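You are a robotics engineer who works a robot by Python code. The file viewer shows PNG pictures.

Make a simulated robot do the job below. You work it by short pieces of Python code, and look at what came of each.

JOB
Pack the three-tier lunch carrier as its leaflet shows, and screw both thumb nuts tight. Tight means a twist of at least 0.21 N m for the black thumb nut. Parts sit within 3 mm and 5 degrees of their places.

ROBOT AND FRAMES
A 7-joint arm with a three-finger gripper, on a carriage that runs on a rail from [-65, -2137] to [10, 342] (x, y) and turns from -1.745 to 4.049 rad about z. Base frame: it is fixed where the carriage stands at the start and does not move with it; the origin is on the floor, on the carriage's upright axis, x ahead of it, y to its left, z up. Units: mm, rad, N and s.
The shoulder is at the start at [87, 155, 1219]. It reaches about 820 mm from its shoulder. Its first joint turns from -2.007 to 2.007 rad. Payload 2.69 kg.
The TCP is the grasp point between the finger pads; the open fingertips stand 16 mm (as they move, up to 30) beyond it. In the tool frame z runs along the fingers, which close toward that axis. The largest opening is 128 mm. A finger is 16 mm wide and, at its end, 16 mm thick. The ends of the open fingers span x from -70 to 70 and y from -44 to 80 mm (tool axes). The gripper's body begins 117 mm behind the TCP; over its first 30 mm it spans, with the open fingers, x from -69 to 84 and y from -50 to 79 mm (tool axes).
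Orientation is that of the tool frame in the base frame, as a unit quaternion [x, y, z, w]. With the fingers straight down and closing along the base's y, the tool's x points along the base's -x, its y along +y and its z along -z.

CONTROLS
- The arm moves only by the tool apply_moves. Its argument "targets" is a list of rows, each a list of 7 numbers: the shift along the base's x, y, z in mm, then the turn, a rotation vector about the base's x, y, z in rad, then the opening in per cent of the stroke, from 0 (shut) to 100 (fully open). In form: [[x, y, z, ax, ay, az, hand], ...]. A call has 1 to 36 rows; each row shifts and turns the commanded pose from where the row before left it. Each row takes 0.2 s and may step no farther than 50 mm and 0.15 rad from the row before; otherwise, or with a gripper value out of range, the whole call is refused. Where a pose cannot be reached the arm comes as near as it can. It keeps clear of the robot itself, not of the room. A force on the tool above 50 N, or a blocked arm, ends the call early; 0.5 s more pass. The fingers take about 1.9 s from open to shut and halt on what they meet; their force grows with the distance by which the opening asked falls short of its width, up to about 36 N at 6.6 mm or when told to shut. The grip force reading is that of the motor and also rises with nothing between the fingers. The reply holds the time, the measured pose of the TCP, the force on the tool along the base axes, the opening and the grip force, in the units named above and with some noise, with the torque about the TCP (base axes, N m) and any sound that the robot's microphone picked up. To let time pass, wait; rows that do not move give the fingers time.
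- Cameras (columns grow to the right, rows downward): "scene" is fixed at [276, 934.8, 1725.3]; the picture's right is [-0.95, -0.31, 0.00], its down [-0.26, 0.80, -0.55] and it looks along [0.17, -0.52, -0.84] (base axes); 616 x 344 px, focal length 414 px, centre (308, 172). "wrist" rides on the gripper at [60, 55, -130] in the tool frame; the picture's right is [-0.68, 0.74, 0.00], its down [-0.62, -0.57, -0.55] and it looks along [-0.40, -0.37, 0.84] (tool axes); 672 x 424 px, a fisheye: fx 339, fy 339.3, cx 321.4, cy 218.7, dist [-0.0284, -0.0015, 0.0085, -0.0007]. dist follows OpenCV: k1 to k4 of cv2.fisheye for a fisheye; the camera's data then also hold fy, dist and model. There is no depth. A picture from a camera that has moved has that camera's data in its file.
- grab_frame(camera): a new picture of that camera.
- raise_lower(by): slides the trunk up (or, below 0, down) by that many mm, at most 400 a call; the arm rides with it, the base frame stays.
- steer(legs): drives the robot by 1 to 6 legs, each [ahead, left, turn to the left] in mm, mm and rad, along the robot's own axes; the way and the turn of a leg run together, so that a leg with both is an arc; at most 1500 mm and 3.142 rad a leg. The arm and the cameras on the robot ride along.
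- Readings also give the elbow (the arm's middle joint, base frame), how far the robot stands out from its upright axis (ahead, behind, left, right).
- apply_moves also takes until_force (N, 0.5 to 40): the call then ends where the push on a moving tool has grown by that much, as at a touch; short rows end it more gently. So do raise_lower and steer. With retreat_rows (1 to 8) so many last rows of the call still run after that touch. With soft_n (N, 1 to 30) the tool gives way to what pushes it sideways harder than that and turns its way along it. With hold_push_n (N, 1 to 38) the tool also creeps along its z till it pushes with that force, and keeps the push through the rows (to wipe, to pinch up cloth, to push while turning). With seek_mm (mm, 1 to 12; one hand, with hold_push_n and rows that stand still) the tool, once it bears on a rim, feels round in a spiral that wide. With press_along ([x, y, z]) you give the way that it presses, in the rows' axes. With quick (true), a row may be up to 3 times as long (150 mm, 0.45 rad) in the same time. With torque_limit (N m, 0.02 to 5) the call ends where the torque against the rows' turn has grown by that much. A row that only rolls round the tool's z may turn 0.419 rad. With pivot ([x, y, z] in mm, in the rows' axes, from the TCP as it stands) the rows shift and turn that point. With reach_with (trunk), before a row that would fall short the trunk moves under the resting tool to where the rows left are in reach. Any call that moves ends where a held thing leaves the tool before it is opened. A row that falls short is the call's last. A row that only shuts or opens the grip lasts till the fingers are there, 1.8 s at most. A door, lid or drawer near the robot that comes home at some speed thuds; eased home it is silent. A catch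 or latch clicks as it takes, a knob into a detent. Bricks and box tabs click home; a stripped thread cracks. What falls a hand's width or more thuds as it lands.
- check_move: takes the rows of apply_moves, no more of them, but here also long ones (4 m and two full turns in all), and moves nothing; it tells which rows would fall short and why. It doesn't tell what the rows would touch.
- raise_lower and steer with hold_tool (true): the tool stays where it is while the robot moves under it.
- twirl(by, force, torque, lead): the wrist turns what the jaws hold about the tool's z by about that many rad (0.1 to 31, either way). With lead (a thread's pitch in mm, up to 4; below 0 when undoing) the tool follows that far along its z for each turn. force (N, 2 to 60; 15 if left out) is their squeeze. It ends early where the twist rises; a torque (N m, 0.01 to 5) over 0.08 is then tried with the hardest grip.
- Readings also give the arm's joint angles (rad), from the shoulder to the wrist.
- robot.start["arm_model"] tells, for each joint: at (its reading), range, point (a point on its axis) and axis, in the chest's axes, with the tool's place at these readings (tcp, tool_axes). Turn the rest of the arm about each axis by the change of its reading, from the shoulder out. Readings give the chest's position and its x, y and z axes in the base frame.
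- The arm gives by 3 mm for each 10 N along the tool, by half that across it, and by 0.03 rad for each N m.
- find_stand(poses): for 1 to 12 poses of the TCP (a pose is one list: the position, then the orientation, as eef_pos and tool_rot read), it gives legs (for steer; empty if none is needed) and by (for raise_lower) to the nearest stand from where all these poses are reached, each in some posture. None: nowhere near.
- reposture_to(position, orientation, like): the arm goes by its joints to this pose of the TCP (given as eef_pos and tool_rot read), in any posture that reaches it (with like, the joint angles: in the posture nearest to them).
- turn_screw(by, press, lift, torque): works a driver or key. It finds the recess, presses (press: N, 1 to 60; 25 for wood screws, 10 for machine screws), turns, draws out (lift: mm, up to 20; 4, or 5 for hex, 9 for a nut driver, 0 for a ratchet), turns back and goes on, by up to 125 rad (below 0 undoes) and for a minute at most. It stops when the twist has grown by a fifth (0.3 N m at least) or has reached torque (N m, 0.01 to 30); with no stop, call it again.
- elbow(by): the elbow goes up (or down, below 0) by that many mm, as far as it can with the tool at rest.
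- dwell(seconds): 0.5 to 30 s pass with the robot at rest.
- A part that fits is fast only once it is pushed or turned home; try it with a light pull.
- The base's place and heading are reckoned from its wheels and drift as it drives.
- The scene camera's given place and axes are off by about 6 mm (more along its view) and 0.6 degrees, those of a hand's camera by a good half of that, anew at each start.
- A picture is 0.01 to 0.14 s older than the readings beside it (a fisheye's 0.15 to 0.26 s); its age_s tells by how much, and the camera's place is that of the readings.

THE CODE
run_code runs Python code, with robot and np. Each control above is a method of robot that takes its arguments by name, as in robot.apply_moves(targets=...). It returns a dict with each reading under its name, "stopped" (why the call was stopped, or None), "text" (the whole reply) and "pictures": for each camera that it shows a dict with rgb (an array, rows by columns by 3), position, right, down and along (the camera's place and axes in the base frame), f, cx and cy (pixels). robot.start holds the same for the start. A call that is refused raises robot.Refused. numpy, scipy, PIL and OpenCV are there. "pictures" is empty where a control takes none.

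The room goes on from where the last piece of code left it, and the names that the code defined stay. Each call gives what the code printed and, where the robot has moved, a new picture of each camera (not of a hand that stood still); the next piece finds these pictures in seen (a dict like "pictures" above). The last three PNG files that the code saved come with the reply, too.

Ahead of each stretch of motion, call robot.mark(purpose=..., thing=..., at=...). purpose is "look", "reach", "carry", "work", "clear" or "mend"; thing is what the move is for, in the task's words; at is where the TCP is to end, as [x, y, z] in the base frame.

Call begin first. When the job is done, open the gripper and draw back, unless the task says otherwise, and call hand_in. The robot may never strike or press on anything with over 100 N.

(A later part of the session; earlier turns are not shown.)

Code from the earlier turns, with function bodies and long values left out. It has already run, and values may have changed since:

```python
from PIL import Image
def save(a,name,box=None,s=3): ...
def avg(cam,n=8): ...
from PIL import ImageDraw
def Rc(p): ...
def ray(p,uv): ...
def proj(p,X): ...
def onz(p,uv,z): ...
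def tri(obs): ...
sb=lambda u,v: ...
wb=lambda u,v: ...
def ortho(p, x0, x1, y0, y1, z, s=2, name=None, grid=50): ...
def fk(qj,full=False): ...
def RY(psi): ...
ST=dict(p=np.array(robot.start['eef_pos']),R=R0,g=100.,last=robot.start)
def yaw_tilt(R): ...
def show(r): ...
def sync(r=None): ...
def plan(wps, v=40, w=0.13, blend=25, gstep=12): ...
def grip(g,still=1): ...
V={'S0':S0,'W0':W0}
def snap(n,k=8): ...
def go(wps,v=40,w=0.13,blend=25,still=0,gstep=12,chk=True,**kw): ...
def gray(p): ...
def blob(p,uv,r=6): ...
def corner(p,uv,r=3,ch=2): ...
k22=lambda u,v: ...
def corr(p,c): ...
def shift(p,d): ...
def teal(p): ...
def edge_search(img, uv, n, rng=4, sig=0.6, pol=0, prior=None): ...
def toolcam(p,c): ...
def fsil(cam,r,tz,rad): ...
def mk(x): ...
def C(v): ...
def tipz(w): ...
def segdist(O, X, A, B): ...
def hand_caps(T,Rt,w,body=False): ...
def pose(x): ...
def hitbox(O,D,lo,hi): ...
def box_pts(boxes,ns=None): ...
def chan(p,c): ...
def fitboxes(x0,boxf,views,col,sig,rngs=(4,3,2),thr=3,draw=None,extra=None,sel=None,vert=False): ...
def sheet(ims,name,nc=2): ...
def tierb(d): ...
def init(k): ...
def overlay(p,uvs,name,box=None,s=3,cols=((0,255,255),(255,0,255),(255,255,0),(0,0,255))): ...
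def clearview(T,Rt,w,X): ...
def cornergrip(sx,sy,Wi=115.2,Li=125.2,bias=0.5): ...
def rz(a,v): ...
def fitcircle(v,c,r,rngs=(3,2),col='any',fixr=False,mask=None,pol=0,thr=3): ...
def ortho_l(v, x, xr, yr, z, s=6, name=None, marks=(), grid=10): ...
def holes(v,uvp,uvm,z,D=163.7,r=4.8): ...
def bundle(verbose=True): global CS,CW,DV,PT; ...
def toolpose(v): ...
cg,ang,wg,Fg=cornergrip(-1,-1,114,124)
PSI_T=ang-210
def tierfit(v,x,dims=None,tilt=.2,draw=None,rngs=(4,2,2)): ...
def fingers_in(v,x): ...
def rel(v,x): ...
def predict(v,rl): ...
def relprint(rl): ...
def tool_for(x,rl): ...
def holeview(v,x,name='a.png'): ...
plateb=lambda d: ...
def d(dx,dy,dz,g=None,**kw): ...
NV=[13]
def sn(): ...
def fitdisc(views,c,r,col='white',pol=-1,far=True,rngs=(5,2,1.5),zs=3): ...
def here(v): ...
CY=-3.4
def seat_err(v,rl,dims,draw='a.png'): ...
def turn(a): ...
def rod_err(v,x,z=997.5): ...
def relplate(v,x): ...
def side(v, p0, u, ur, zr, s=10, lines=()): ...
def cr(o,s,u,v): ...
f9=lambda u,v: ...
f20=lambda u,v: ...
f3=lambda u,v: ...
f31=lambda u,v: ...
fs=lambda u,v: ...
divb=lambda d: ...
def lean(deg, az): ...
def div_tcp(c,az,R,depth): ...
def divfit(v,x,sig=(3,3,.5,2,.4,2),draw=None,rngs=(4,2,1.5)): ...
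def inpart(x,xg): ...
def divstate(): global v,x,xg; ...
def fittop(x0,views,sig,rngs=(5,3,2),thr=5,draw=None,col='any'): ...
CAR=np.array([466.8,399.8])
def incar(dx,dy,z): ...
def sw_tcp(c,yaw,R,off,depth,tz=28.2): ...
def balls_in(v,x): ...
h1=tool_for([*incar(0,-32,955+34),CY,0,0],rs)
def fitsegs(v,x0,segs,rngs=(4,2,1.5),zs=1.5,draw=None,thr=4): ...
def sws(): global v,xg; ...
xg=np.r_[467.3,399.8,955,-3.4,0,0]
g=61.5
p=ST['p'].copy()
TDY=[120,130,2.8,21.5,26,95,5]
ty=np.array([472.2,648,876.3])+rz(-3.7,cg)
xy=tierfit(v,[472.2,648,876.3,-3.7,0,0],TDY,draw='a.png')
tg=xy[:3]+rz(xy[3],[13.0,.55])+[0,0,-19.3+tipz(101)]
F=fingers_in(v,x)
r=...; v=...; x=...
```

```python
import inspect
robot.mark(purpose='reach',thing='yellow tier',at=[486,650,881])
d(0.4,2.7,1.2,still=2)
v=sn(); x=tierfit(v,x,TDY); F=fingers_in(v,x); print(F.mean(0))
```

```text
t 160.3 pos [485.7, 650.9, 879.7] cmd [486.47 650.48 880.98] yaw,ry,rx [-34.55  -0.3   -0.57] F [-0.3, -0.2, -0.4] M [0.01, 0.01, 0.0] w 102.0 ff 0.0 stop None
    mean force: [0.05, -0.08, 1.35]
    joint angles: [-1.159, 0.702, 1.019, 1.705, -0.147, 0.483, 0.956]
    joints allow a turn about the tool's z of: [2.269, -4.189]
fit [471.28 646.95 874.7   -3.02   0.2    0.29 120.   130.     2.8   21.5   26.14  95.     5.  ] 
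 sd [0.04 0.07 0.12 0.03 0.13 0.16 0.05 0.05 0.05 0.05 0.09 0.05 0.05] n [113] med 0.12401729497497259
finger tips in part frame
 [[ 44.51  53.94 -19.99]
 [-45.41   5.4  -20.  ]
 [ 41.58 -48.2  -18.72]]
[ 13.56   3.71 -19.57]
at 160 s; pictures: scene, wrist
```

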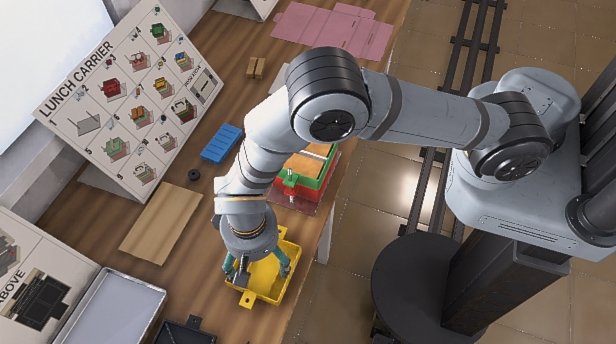

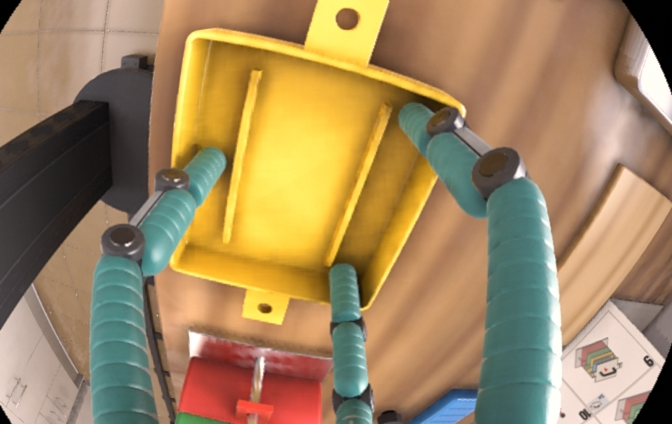

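```python
d(-0.3,-1.8,0)
grip(96,1)
robot.mark(purpose='carry',thing='yellow tier',at=[481,400,990])
d(0,0,30,v=12,still=2)
v=sn(); x=tierfit(v,x[:6]+[0,1,31,0,0,0],TDY,tilt=3,rngs=(7,4,2,2),draw='a.png'); rl=rel(v,x); relprint(rl); F=fingers_in(v,x)
```

```text
t 161.0 pos [484.0, 648.2, 881.4] cmd [486.17 648.68 880.98] yaw,ry,rx [-34.8   -0.15  -0.29] F [-0.6, 0.7, -0.6] M [0.01, -0.01, 0.0] w 102.0 ff 0.1 stop None
    joint angles: [-1.157, 0.707, 1.014, 1.717, -0.138, 0.476, 0.946]
    joints allow a turn about the tool's z of: [2.269, -4.189]
t 161.9 pos [483.9, 648.2, 881.1] cmd [486.17 648.68 880.98] yaw,ry,rx [-34.66  -0.15  -0.29] F [-0.3, 0.6, -1.7] M [0.01, -0.01, -0.02] w 123.0 ff 0.2 stop None
    mean force: [0.04, 0.13, -0.54]
    joint angles: [-1.157, 0.707, 1.014, 1.717, -0.138, 0.475, 0.946]
    joints allow a turn about the tool's z of: [2.269, -4.189]
t 163.4 pos [485.0, 648.1, 911.1] cmd [486.17 648.68 910.98] yaw,ry,rx [-34.55  -0.23  -0.43] F [-0.5, 0.2, -0.4] M [-0.01, -0.02, 0.02] w 123.0 ff 0.0 stop None
    mean force: [-0.11, -0.11, -0.99]
    joint angles: [-1.15, 0.698, 0.929, 1.744, -0.154, 0.543, 0.929]
    joints allow a turn about the tool's z of: [2.269, -4.189]
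fit [467.79 649.57 904.79  -4.19   0.04   0.34 120.01 129.99   2.35  21.5   26.03  95.     5.  ] 
 sd [0.04 0.05 0.19 0.02 0.09 0.09 0.05 0.05 0.17 0.05 0.06 0.05 0.05] n [174] med 0.129215804633816
in hand [14.49 -8.56  3.84] [30.42  0.29  0.56]
finger tips in part frame
 [[ 52.1   59.84 -14.53]
 [-52.59   0.41 -14.47]
 [ 51.21 -60.53 -13.35]]
at 163 s; pictures: scene, wrist, a.png
```

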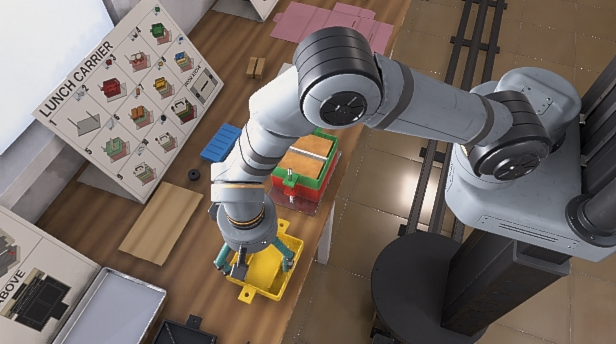

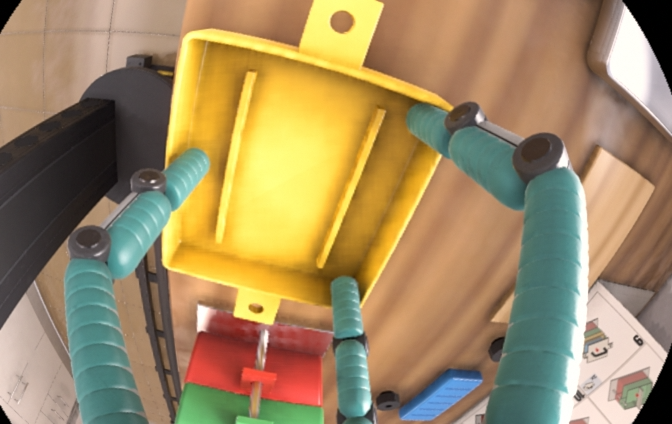

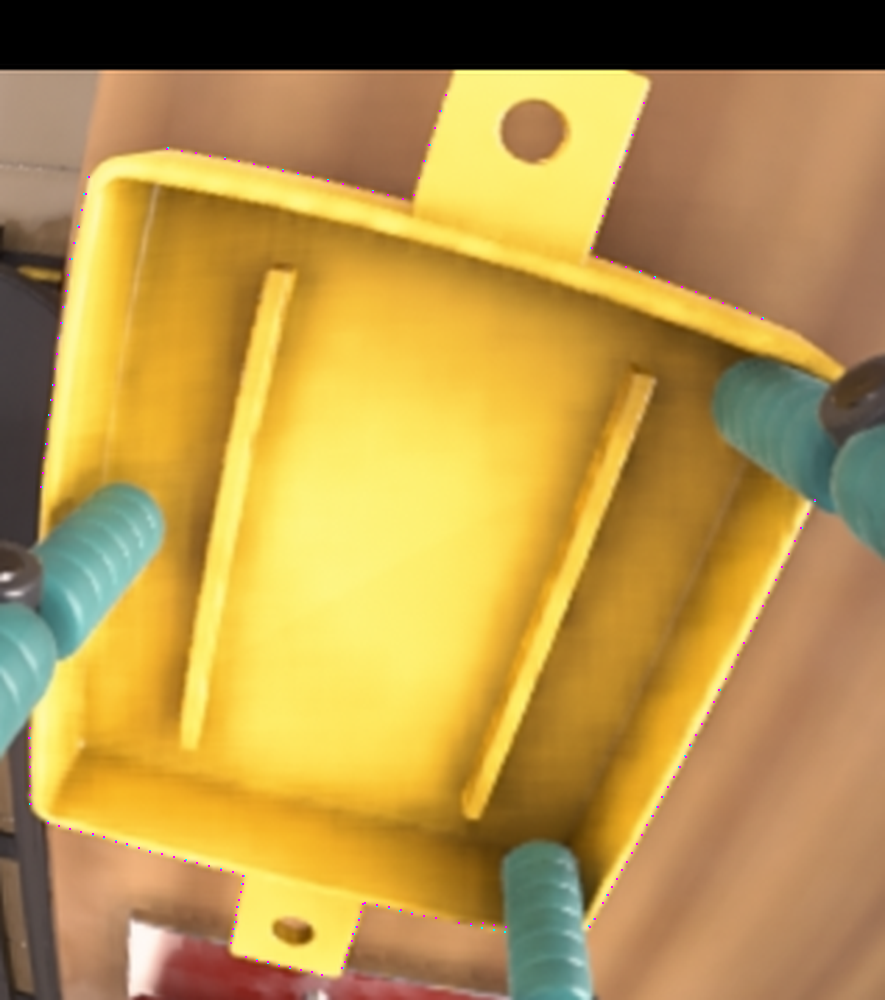

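```python
p1,R1=tool_for([*CAR,1008,-3.55,0,0],rl)
print(p1)
off=ST['p']-toolpose(v)[0]; print(off)
go([([486,635,1010],None,None),([484,590,1048],R1,None),([p1[0],p1[1]+8,1048],R1,None),(p1,R1,None)],v=20,blend=25,still=2)
v=sn(); x,rl,h=seat_err(v,rl,TDY); e=rod_err(v,x)
```

```text
[ 483.59  398.84 1011.93]
[1.61 0.27 2.27]
t 168.4 pos [482.1, 398.4, 1012.4] cmd [ 483.59  398.84 1011.93] yaw,ry,rx [-33.83  -0.38  -0.71] F [0.0, 0.3, -1.9] M [-0.01, -0.02, -0.03] w 123.0 ff 0.0 stop None
    mean force: [-0.06, -0.09, -1.43]
    joint angles: [-0.778, 0.929, 0.459, 2.183, -0.169, 0.571, 0.314]
    joints allow a turn about the tool's z of: [2.793, -3.665]
fit [ 465.58  398.53 1007.84   -3.59   -0.06   -0.    120.    129.99    2.52   21.5    26.08   95.01    5.  ] 
 sd [0.04 0.05 0.18 0.02 0.09 0.08 0.05 0.05 0.17 0.05 0.09 0.05 0.05] n [172] med 0.09861166061266255
in hand [14.6  -8.68  4.21] [30.31  0.32  0.66]
hole+ [ 470.71  480.37 1007.84] hole- [ 460.44  316.69 1007.84] off [-0.75 -1.79 10.34] [-1.3  -1.76 10.34]
rod-hole [ 0.4  -0.14] r 4.77150133817903
at 168 s; pictures: scene, wrist, a.png, b.png
```

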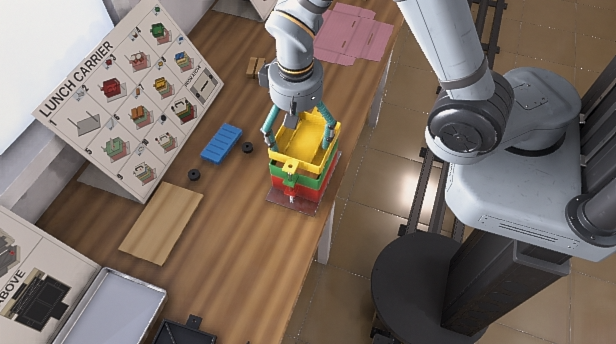

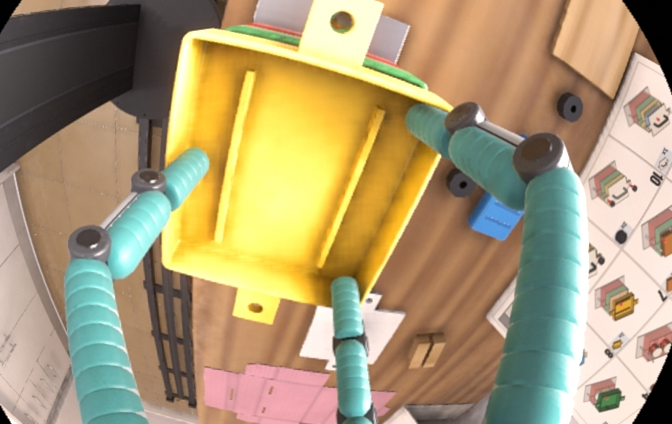

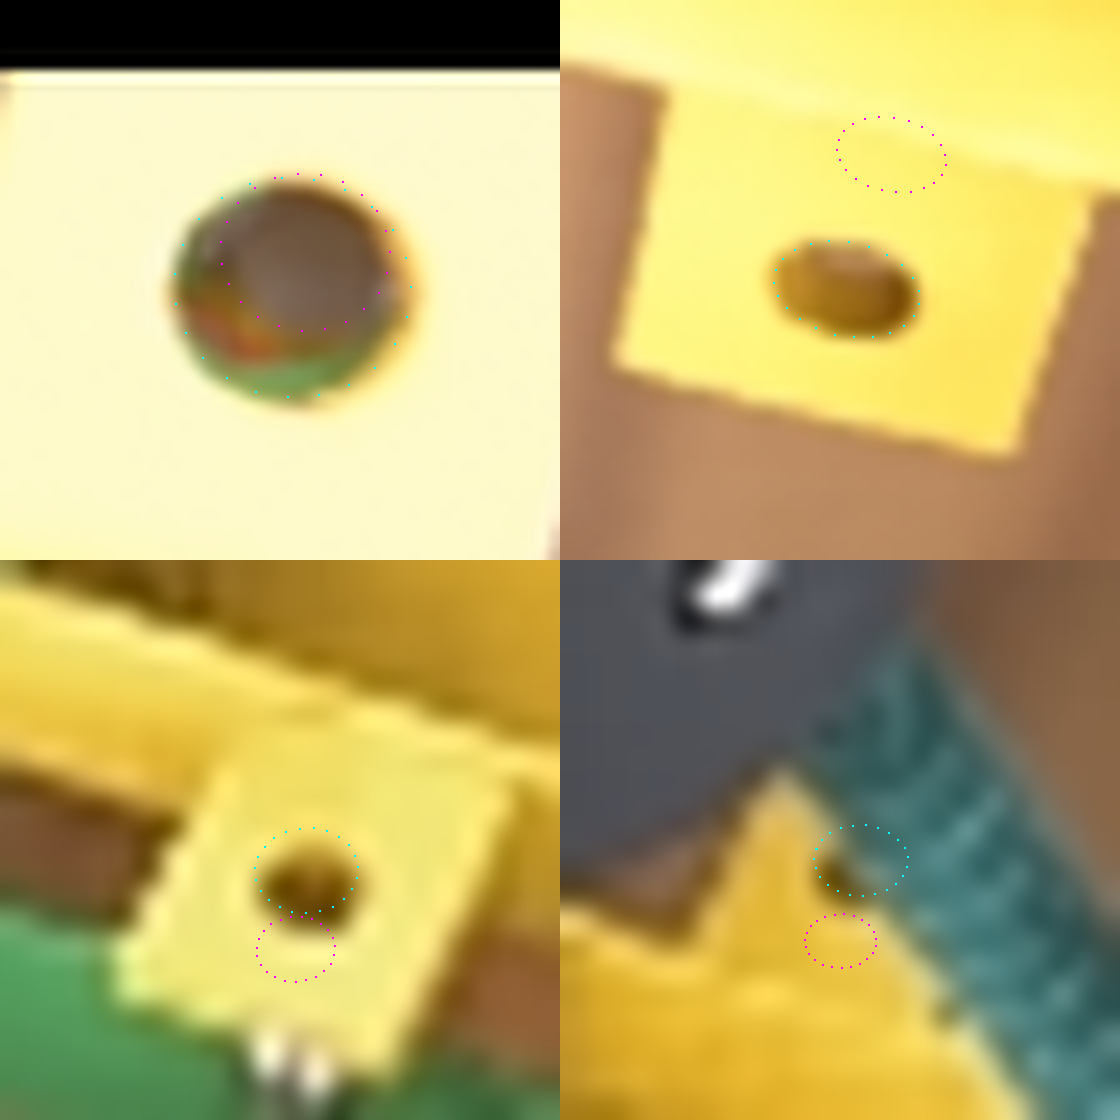

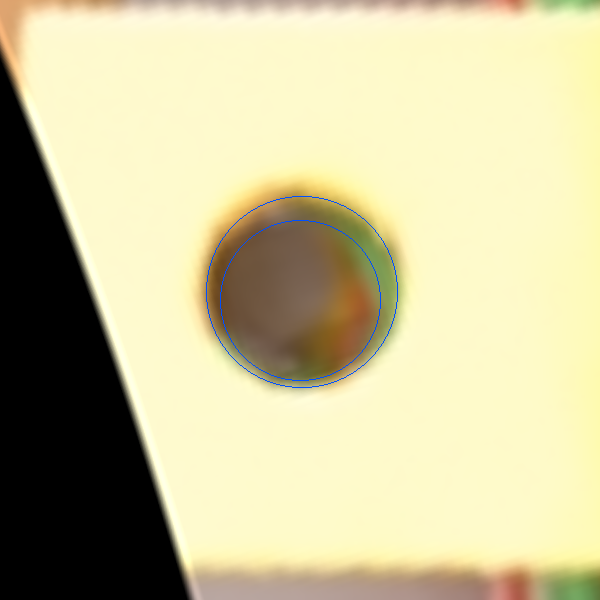

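```python
p0=ST['p'].copy()
r=go([(p0+[0.8,1.3,-2],None,None),(p0+[0.8,1.3,-27],None,None)],v=3,blend=1,until_force=3,still=2)
v=sn(); x,rl2,h=seat_err(v,rl,TDY); e=rod_err(v,x)
```

```text
t 171.1 pos [483.0, 401.5, 988.7] cmd [483.  401.5 988.7] yaw,ry,rx [-33.83  -0.38  -0.71] F [-1.0, 0.1, -1.4] M [-0.03, -0.02, 0.06] w 123.0 ff 0.1 stop stopped in row 11: the force on the tool changed by as much as was asked; the commanded pose now lies on the row's line, as far along as the tool got
    joint angles: [-0.843, 1.005, 0.552, 2.152, -0.154, 0.497, 0.323]
    joints allow a turn about the tool's z of: [2.793, -3.665]
    stopped in row 11: the force on the tool changed by as much as was asked; the commanded pose now lies on the row's line, as far along as the tool got
fit [466.84 400.53 983.83  -3.84  -0.28  -2.01 122.57 129.99   2.79  21.5   26.74  95.     5.  ] 
 sd [0.04 0.06 0.18 0.03 0.1  0.11 0.17 0.05 0.05 0.05 0.09 0.05 0.05] n [149] med 0.11401896114270811
in hand [14.61 -9.03  4.33] [30.04  0.04 -1.35]
hole+ [472.34 482.3  980.95] hole- [461.34 318.77 986.71] off [  0.88   0.14 -16.55] [ -0.4    0.32 -10.79]
rod-hole [ 0.03 -0.1 ] r 3.728955929829577
at 171 s; pictures: scene, wrist, a.png, b.png
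```

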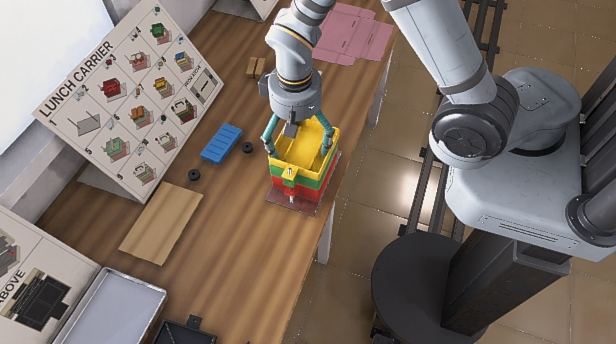

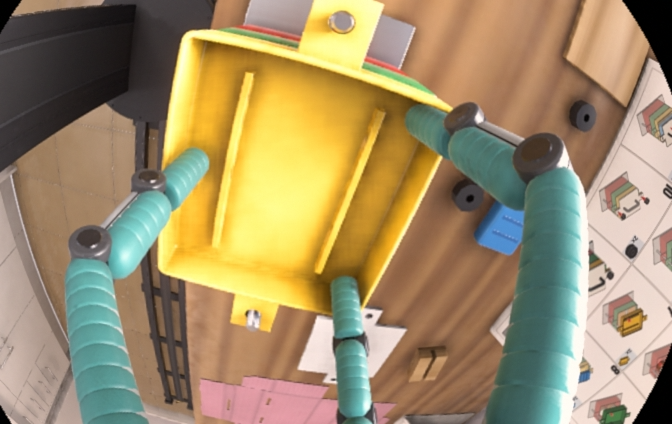

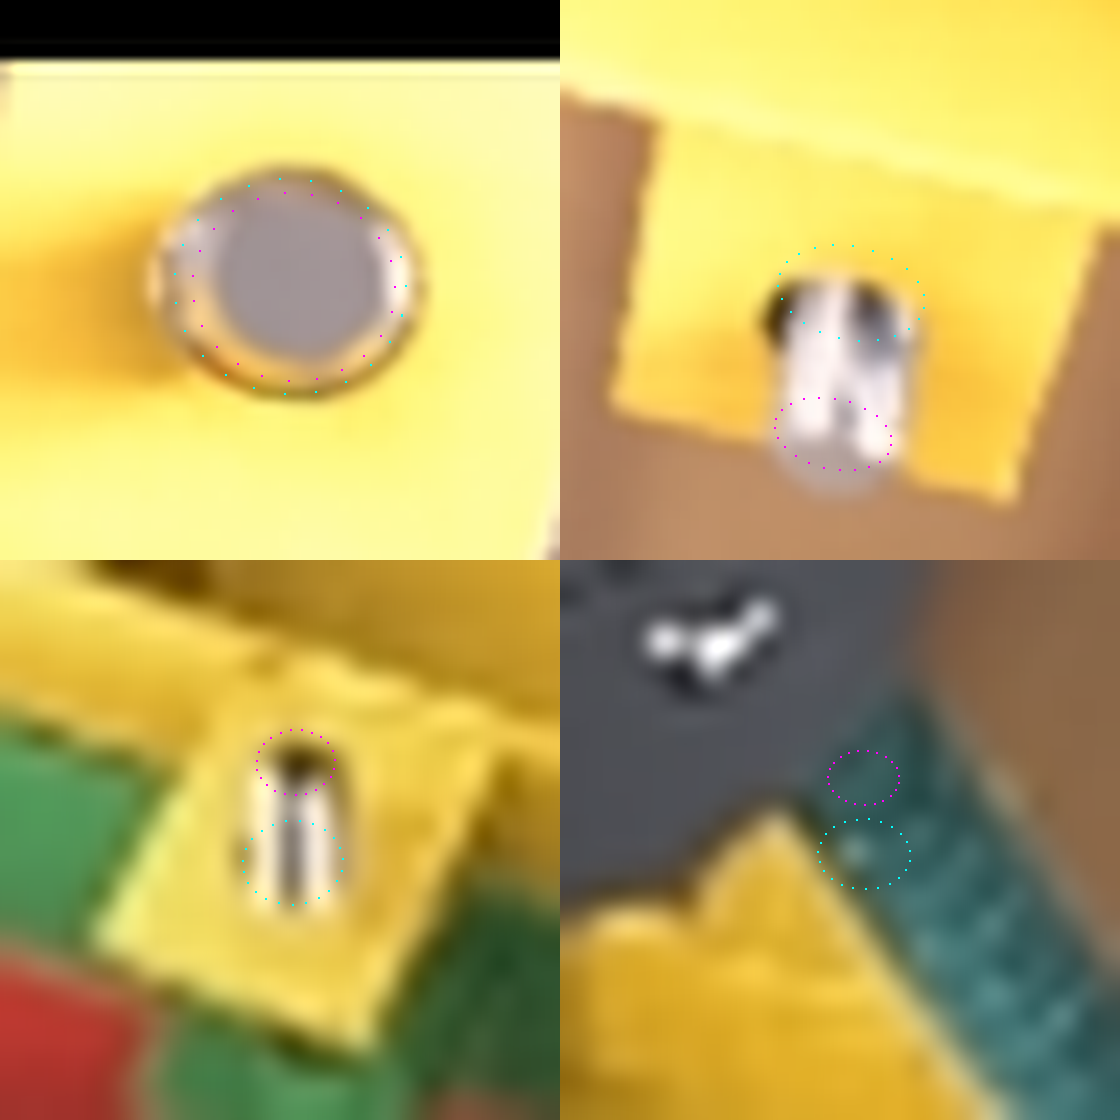

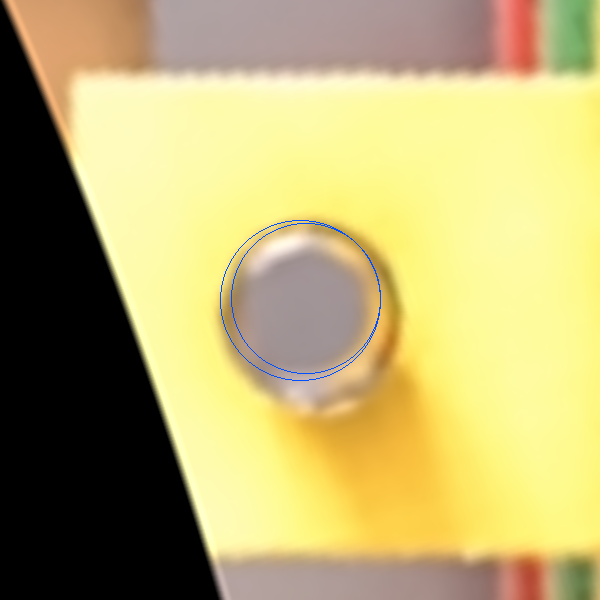

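```python
xx=np.array(x[:6]); xx[5]=-3; xx[2]+=2
x=tierfit(v,xx,TDY,tilt=5,rngs=(7,4,2,2),draw='a.png'); relprint(rel(v,x))
t,R=pose(x); print(t+R.apply([0,82,0]), t+R.apply([0,-82,0]))
save(V['S%d'%NV[0]]['rgb'],'b.png',(250,110,360,230),9)
```

```text
fit [466.72 400.81 986.68  -3.84  -0.17  -1.97 120.   129.99   2.79  21.5   26.13  95.     5.  ] 
 sd [0.03 0.06 0.09 0.02 0.09 0.08 0.05 0.05 0.05 0.05 0.08 0.05 0.05] n [170] med 0.1252528160429247
in hand [14.83 -8.88  1.48] [30.04  0.16 -1.3 ]
[472.22 482.58 983.87] [461.23 319.05 989.49]
at 171 s; pictures: a.png, b.png
```

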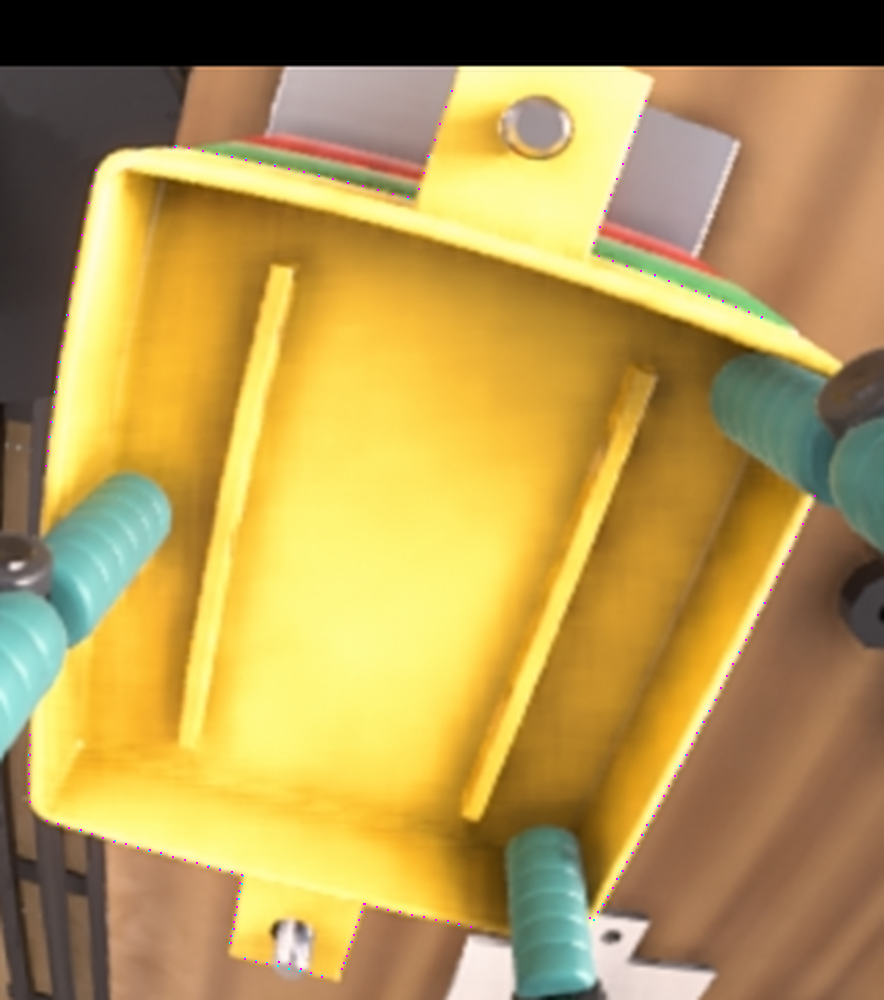

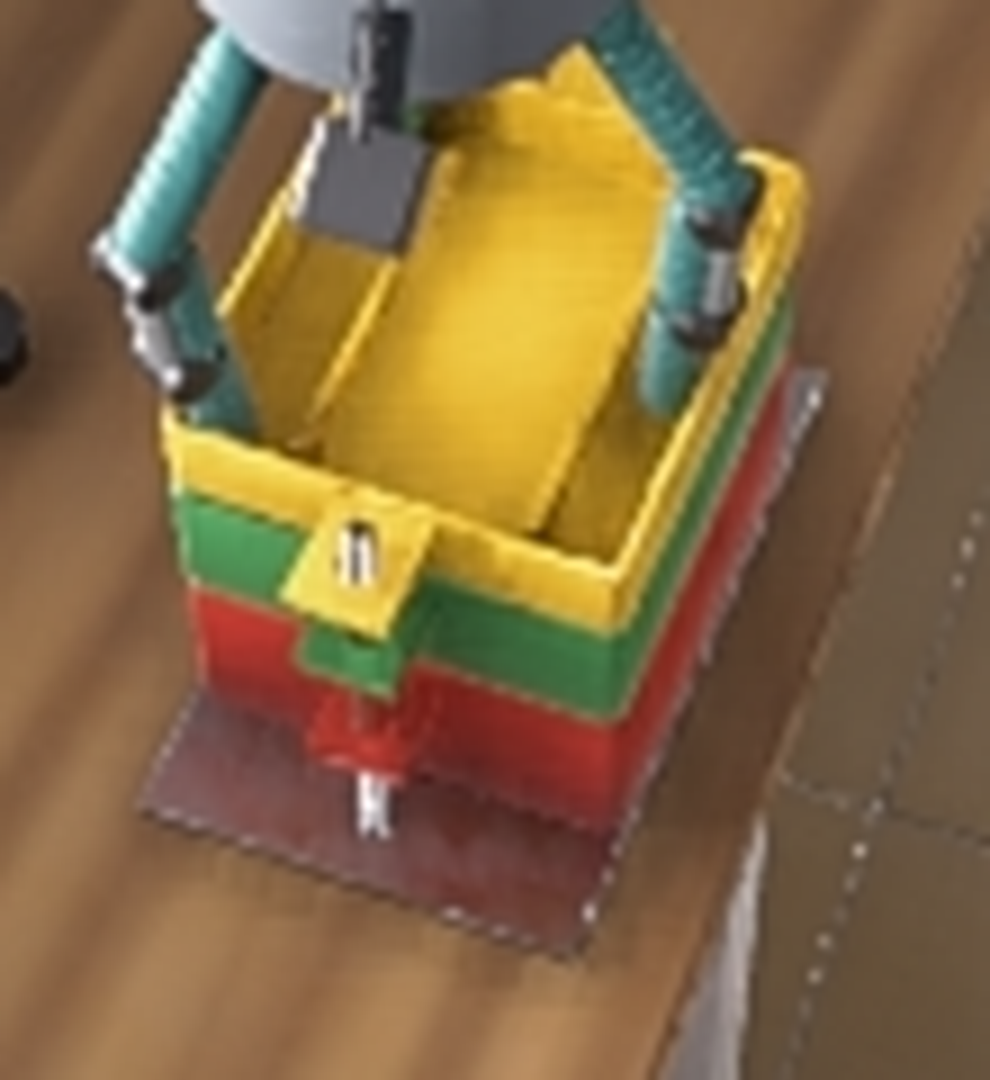

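```python
robot.mark(purpose='clear',thing='yellow tier',at=[483,401,989])
here(v)
grip(74,2)
v=sn(); xx=np.array(x[:6]); xx[5]=0; xx[2]=984
x=tierfit(v,xx,TDY,tilt=5,rngs=(7,4,2,2),draw='a.png')
t,R=pose(x); print(t+R.apply([0,82,0]), t+R.apply([0,-82,0])); F=fingers_in(v,x)
```

```text
t 172.5 pos [481.2, 401.8, 990.1] cmd [483.98 399.94 988.25] yaw,ry,rx [-33.83  -0.02  -0.72] F [-3.0, -0.5, 0.9] M [0.0, 0.15, 0.0] w 95.7 ff 1.4 stop None
    mean force: [-1.83, -0.16, 0.64]
    joint angles: [-0.841, 1.004, 0.552, 2.152, -0.155, 0.504, 0.323]
    joints allow a turn about the tool's z of: [2.793, -3.665]
fit [467.65 400.93 982.37  -3.36   0.06   0.15 120.   129.99   2.79  21.5   26.14  95.01   5.  ] 
 sd [0.04 0.06 0.09 0.03 0.1  0.09 0.05 0.05 0.05 0.05 0.08 0.05 0.05] n [148] med 0.10500963124321105
[472.46 482.78 982.58] [462.85 319.07 982.16]
finger tips in part frame
 [[ 42.76  47.82 -20.11]
 [-41.56   0.42 -19.53]
 [ 41.66 -48.9  -18.84]]
at 173 s; pictures: scene, wrist, a.png
```

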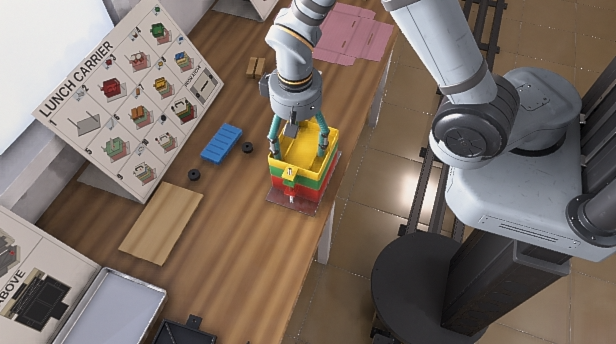

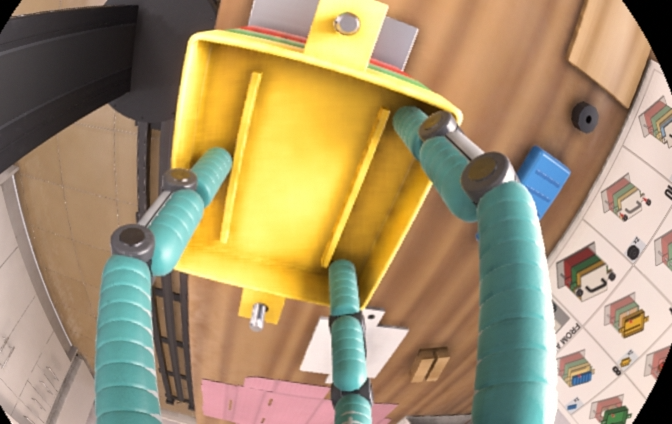

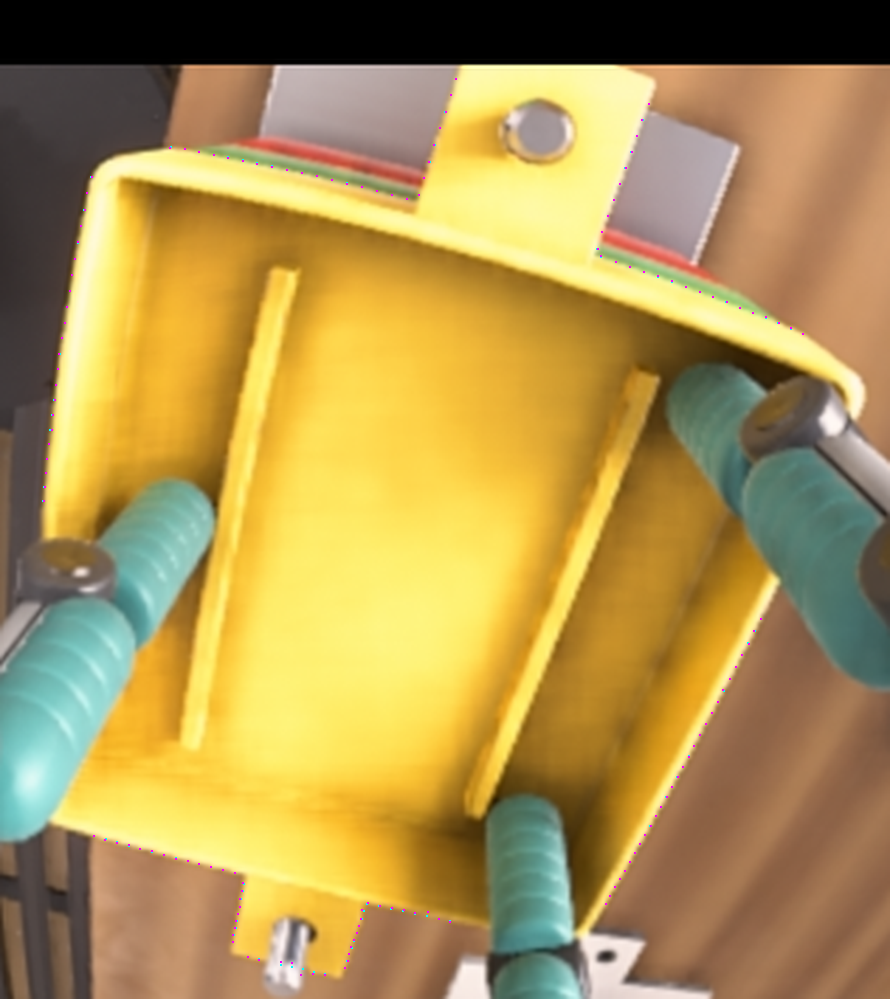

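```python
XY=x.copy()
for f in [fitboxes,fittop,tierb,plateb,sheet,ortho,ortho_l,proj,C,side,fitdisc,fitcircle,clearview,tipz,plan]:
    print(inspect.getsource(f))
for k in V:
    if k[0]=='W':
        try:
            c=C(k); uv=proj(c,np.array([[690,385,868.]]))
            uv=np.ravel(uv)
            if 0<uv[0]<672 and 0<uv[1]<424: print(k,uv.round(),np.round(c['position']),end=' | ')
        except Exception as e: print(k,e)
```

```text
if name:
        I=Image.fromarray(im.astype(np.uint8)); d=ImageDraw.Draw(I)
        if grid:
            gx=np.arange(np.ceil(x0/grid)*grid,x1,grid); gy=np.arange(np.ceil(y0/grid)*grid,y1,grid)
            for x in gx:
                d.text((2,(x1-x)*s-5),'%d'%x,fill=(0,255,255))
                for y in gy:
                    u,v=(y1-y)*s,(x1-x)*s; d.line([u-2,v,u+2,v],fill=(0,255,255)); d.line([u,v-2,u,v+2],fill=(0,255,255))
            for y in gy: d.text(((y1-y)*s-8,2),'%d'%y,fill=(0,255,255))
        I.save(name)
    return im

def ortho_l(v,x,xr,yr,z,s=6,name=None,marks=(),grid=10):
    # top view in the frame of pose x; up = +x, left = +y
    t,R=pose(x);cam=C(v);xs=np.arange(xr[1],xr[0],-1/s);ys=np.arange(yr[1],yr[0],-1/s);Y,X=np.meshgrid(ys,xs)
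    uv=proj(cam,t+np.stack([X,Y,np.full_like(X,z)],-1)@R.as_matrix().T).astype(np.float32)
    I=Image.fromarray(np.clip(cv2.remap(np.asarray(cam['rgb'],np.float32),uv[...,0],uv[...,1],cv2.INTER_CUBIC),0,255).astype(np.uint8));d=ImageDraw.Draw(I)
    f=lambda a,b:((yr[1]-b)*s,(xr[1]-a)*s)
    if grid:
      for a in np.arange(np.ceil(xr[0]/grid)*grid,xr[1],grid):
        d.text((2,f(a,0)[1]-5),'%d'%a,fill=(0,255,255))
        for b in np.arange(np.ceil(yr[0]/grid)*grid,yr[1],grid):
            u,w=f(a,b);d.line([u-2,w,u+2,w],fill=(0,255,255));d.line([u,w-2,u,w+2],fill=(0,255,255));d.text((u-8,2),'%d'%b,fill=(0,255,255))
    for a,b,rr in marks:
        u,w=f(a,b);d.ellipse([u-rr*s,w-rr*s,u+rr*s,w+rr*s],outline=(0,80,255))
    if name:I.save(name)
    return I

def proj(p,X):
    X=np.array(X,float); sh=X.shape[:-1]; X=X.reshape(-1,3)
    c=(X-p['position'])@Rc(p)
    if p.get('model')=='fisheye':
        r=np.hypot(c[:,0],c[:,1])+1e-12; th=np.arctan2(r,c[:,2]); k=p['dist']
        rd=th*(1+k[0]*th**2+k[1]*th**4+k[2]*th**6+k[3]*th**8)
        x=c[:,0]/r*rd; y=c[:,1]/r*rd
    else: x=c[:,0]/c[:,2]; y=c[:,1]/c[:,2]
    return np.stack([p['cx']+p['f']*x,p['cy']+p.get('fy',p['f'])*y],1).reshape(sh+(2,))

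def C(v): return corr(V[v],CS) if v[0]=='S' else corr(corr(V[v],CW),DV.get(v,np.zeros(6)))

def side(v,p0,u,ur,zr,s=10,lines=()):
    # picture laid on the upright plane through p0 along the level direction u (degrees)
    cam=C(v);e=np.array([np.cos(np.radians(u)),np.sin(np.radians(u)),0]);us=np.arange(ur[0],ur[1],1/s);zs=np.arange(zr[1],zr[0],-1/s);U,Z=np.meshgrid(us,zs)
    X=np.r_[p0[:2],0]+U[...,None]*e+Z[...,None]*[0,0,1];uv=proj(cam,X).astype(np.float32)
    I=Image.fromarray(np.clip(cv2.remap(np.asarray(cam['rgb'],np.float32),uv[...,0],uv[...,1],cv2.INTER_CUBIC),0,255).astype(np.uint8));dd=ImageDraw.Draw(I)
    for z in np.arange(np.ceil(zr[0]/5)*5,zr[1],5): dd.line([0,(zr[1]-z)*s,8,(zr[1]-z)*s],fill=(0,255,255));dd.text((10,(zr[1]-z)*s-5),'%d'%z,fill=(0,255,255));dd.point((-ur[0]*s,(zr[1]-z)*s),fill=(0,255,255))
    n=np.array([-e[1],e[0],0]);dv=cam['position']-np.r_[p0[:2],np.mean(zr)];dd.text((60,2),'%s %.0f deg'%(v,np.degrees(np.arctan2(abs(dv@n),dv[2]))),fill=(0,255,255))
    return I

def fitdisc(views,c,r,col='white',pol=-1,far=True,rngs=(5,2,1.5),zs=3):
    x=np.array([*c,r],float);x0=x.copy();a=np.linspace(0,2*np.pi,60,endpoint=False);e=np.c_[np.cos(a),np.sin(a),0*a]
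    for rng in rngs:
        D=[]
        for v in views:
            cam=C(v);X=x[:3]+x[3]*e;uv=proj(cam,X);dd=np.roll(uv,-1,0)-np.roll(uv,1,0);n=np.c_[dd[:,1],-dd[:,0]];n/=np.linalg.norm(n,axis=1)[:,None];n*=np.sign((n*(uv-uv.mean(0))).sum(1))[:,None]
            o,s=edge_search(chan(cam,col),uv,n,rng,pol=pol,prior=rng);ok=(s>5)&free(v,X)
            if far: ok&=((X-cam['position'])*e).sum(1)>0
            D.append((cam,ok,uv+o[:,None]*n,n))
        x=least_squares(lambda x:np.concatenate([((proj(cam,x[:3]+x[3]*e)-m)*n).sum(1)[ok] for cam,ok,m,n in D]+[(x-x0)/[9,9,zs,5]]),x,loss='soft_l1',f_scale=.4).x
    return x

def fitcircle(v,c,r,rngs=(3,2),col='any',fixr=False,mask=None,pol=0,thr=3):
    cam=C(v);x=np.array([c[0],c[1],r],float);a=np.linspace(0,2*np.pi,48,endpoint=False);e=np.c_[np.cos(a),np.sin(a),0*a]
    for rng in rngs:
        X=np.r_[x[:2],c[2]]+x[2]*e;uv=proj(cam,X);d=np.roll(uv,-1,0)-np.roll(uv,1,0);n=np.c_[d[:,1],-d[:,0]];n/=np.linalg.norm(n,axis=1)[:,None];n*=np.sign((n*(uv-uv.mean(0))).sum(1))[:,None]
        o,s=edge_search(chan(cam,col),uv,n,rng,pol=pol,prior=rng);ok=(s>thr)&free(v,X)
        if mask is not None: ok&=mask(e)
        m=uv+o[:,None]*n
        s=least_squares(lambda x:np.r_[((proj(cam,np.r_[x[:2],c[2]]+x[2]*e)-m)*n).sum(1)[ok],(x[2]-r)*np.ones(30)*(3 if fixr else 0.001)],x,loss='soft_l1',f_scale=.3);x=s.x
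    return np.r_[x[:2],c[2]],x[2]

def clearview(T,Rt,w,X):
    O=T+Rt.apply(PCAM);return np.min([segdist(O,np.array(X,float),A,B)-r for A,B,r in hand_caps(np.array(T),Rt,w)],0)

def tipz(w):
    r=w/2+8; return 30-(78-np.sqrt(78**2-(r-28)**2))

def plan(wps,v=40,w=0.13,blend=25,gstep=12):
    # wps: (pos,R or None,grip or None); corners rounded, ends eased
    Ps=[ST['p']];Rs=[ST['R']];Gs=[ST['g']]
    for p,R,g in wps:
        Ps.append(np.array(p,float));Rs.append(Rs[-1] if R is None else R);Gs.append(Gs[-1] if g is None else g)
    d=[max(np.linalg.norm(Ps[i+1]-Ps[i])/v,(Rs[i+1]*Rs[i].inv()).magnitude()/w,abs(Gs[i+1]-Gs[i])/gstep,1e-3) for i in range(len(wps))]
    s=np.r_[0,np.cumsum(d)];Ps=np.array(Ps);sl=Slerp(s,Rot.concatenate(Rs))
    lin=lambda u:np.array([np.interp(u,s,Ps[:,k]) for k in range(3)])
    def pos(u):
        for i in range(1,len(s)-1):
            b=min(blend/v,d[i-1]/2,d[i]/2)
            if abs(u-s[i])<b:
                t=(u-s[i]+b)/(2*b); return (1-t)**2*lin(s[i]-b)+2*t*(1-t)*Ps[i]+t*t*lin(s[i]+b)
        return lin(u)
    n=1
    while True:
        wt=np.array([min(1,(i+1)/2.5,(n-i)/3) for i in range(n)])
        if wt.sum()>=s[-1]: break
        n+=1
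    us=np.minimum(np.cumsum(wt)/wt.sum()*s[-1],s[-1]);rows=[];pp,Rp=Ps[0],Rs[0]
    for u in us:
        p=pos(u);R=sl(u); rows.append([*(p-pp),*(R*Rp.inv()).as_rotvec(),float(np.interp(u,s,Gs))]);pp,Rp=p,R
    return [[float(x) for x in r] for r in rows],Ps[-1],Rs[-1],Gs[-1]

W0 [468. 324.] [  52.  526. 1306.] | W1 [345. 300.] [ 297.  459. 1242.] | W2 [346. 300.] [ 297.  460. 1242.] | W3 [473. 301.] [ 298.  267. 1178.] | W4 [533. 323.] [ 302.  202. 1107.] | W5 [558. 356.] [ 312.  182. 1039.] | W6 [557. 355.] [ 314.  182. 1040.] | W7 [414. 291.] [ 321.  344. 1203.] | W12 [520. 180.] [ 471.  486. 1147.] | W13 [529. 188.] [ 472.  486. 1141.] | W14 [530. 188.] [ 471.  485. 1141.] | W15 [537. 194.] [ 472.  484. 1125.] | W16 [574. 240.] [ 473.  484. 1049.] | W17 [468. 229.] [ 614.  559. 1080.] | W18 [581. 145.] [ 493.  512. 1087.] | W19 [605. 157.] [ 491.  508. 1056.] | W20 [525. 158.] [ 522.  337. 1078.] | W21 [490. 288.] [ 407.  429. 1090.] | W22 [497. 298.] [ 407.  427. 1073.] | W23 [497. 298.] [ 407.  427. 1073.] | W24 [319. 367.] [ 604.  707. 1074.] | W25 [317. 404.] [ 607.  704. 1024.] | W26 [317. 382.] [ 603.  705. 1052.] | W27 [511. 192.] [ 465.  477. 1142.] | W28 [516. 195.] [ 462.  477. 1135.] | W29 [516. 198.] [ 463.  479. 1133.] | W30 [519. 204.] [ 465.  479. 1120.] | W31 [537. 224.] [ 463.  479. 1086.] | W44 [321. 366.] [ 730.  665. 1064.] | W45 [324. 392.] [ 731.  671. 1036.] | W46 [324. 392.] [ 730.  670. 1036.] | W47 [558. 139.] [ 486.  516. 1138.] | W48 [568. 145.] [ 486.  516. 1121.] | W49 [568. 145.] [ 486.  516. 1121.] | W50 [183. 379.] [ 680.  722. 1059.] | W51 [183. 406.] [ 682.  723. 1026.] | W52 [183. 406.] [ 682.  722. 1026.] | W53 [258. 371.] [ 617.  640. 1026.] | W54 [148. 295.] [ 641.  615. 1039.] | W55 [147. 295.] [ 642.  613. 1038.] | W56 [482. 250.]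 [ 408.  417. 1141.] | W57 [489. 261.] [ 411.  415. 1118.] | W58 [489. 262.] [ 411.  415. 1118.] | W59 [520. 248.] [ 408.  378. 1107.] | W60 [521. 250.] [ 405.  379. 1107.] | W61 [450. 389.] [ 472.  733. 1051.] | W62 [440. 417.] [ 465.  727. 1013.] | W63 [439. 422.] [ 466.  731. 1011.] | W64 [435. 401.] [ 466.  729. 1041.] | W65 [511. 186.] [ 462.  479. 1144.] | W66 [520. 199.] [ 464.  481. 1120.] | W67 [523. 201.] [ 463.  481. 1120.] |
at 173 s; pictures: none, as the robot has not moved
```

```python
ims=[]
for k in ['W16','W17','W20','W21','W24','W44','W47','W54','S67']:
    ortho(C(k),600,760,300,520,868,2.2,'t.png',20); I=Image.open('t.png').copy(); ImageDraw.Draw(I).text((60,20),k,fill=(255,255,0)); ims.append(I)
W,H=ims[0].size
S=Image.new('RGB',(3*W,3*H))
for i,I in enumerate(ims): S.paste(I,((i%3)*W,(i//3)*H))
import os; os.remove('t.png'); S.save('a.png')
```

```text
at 173 s; pictures: a.png
```

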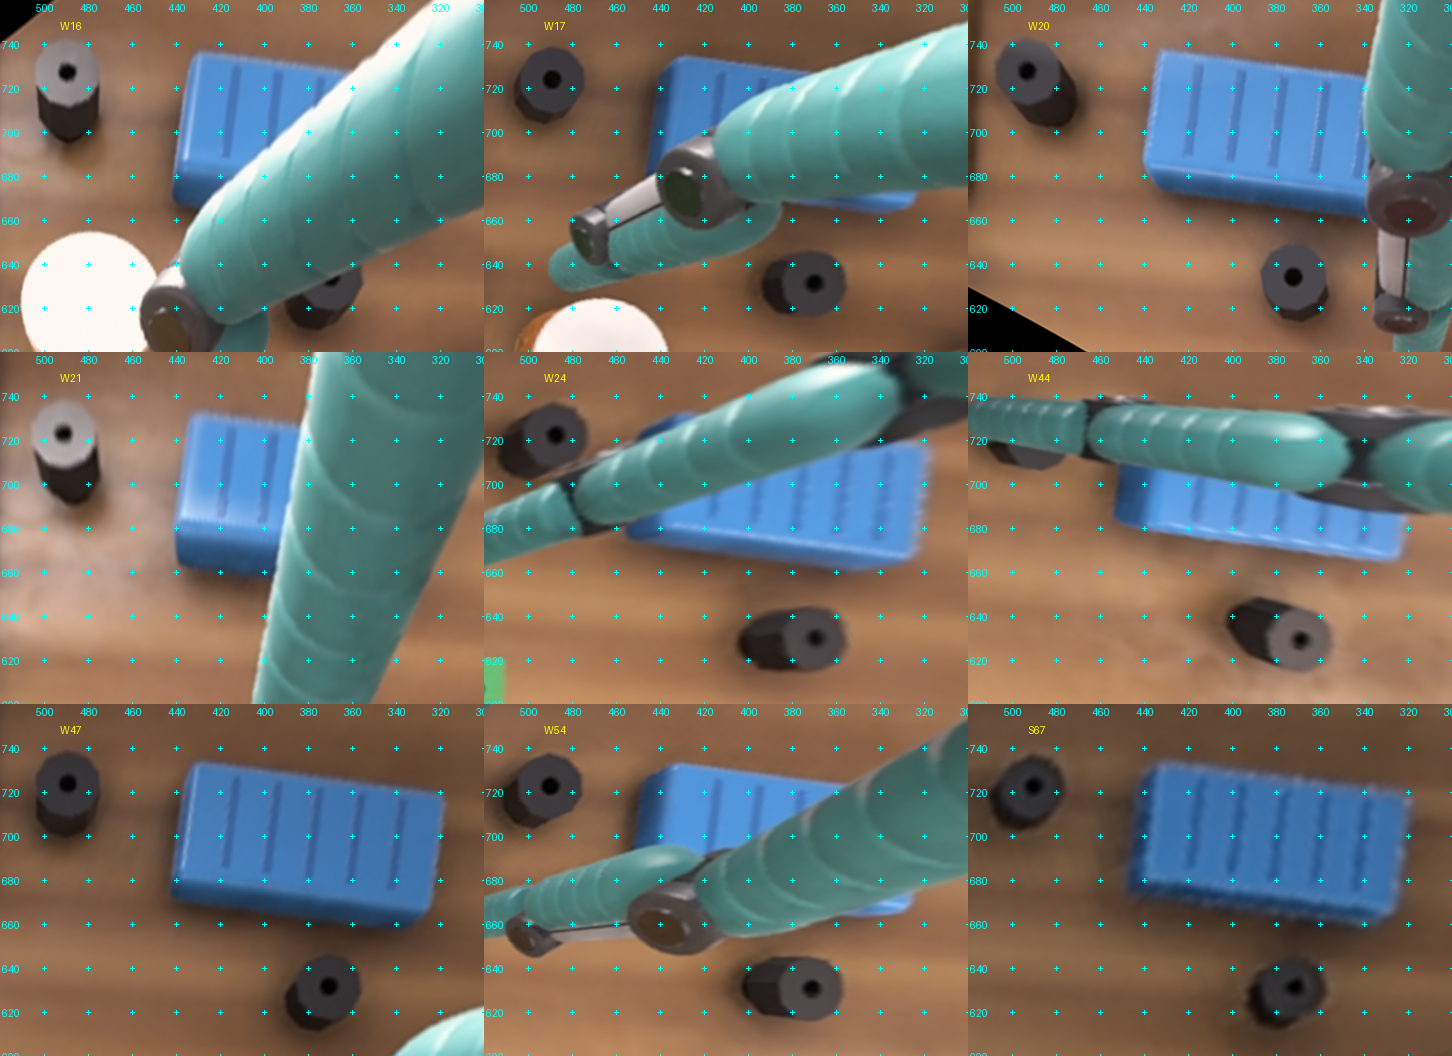

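```python
iceb=lambda d:[((-d[0]/2,-d[1]/2,-d[2]),(d[0]/2,d[1]/2,0))]
try:
    xi=fitboxes([700,378,868,-7.5,0,0,54,112,17],iceb,['W47','W48','W18','W20','W54','W44','S67'],'blue',[5,5,3,3,.1,.1,4,4,3],rngs=(4,2,2),thr=5,draw='a.png')
except Exception as e: print(e)
```

```text
fit [698.68 379.88 869.66  -7.57  -0.03  -0.02  53.91 115.41  13.46] 
 sd [0.09 0.09 0.21 0.08 0.1  0.08 0.25 0.24 0.29] n [124, 124, 124, 19, 18, 54, 124] med 0.17330106189840033
at 173 s; pictures: none, as the robot has not moved
```

```python
print(os.getcwd(), os.listdir('.'))
xi=fitboxes([699,379,868,-7.5,0,0,54,114,17],iceb,['W47','W48','W18','W20','W54','W44','S67'],'blue',[5,5,3,3,.1,.1,4,4,3],rngs=(3,2,2),thr=5,draw='c.png',extra=lambda x:[(x[2]-x[8]-852)/.5])
Image.open('c.png').resize((1000,1500)).save('b.png')
```

```text
/workdir/runs/start0 ['now.json', '.link', '.new', 'a.png', '.mark', 'c.png', '.shown', 'printed.txt', 'pics', 'b.png']
fit [698.68 379.89 869.66  -7.57  -0.03  -0.02  53.9  115.41  13.47] 
 sd [0.09 0.09 0.21 0.08 0.1  0.08 0.25 0.24 0.29] n [124, 124, 124, 19, 18, 54, 124] med 0.17223051552994395
at 173 s; pictures: b.png
```

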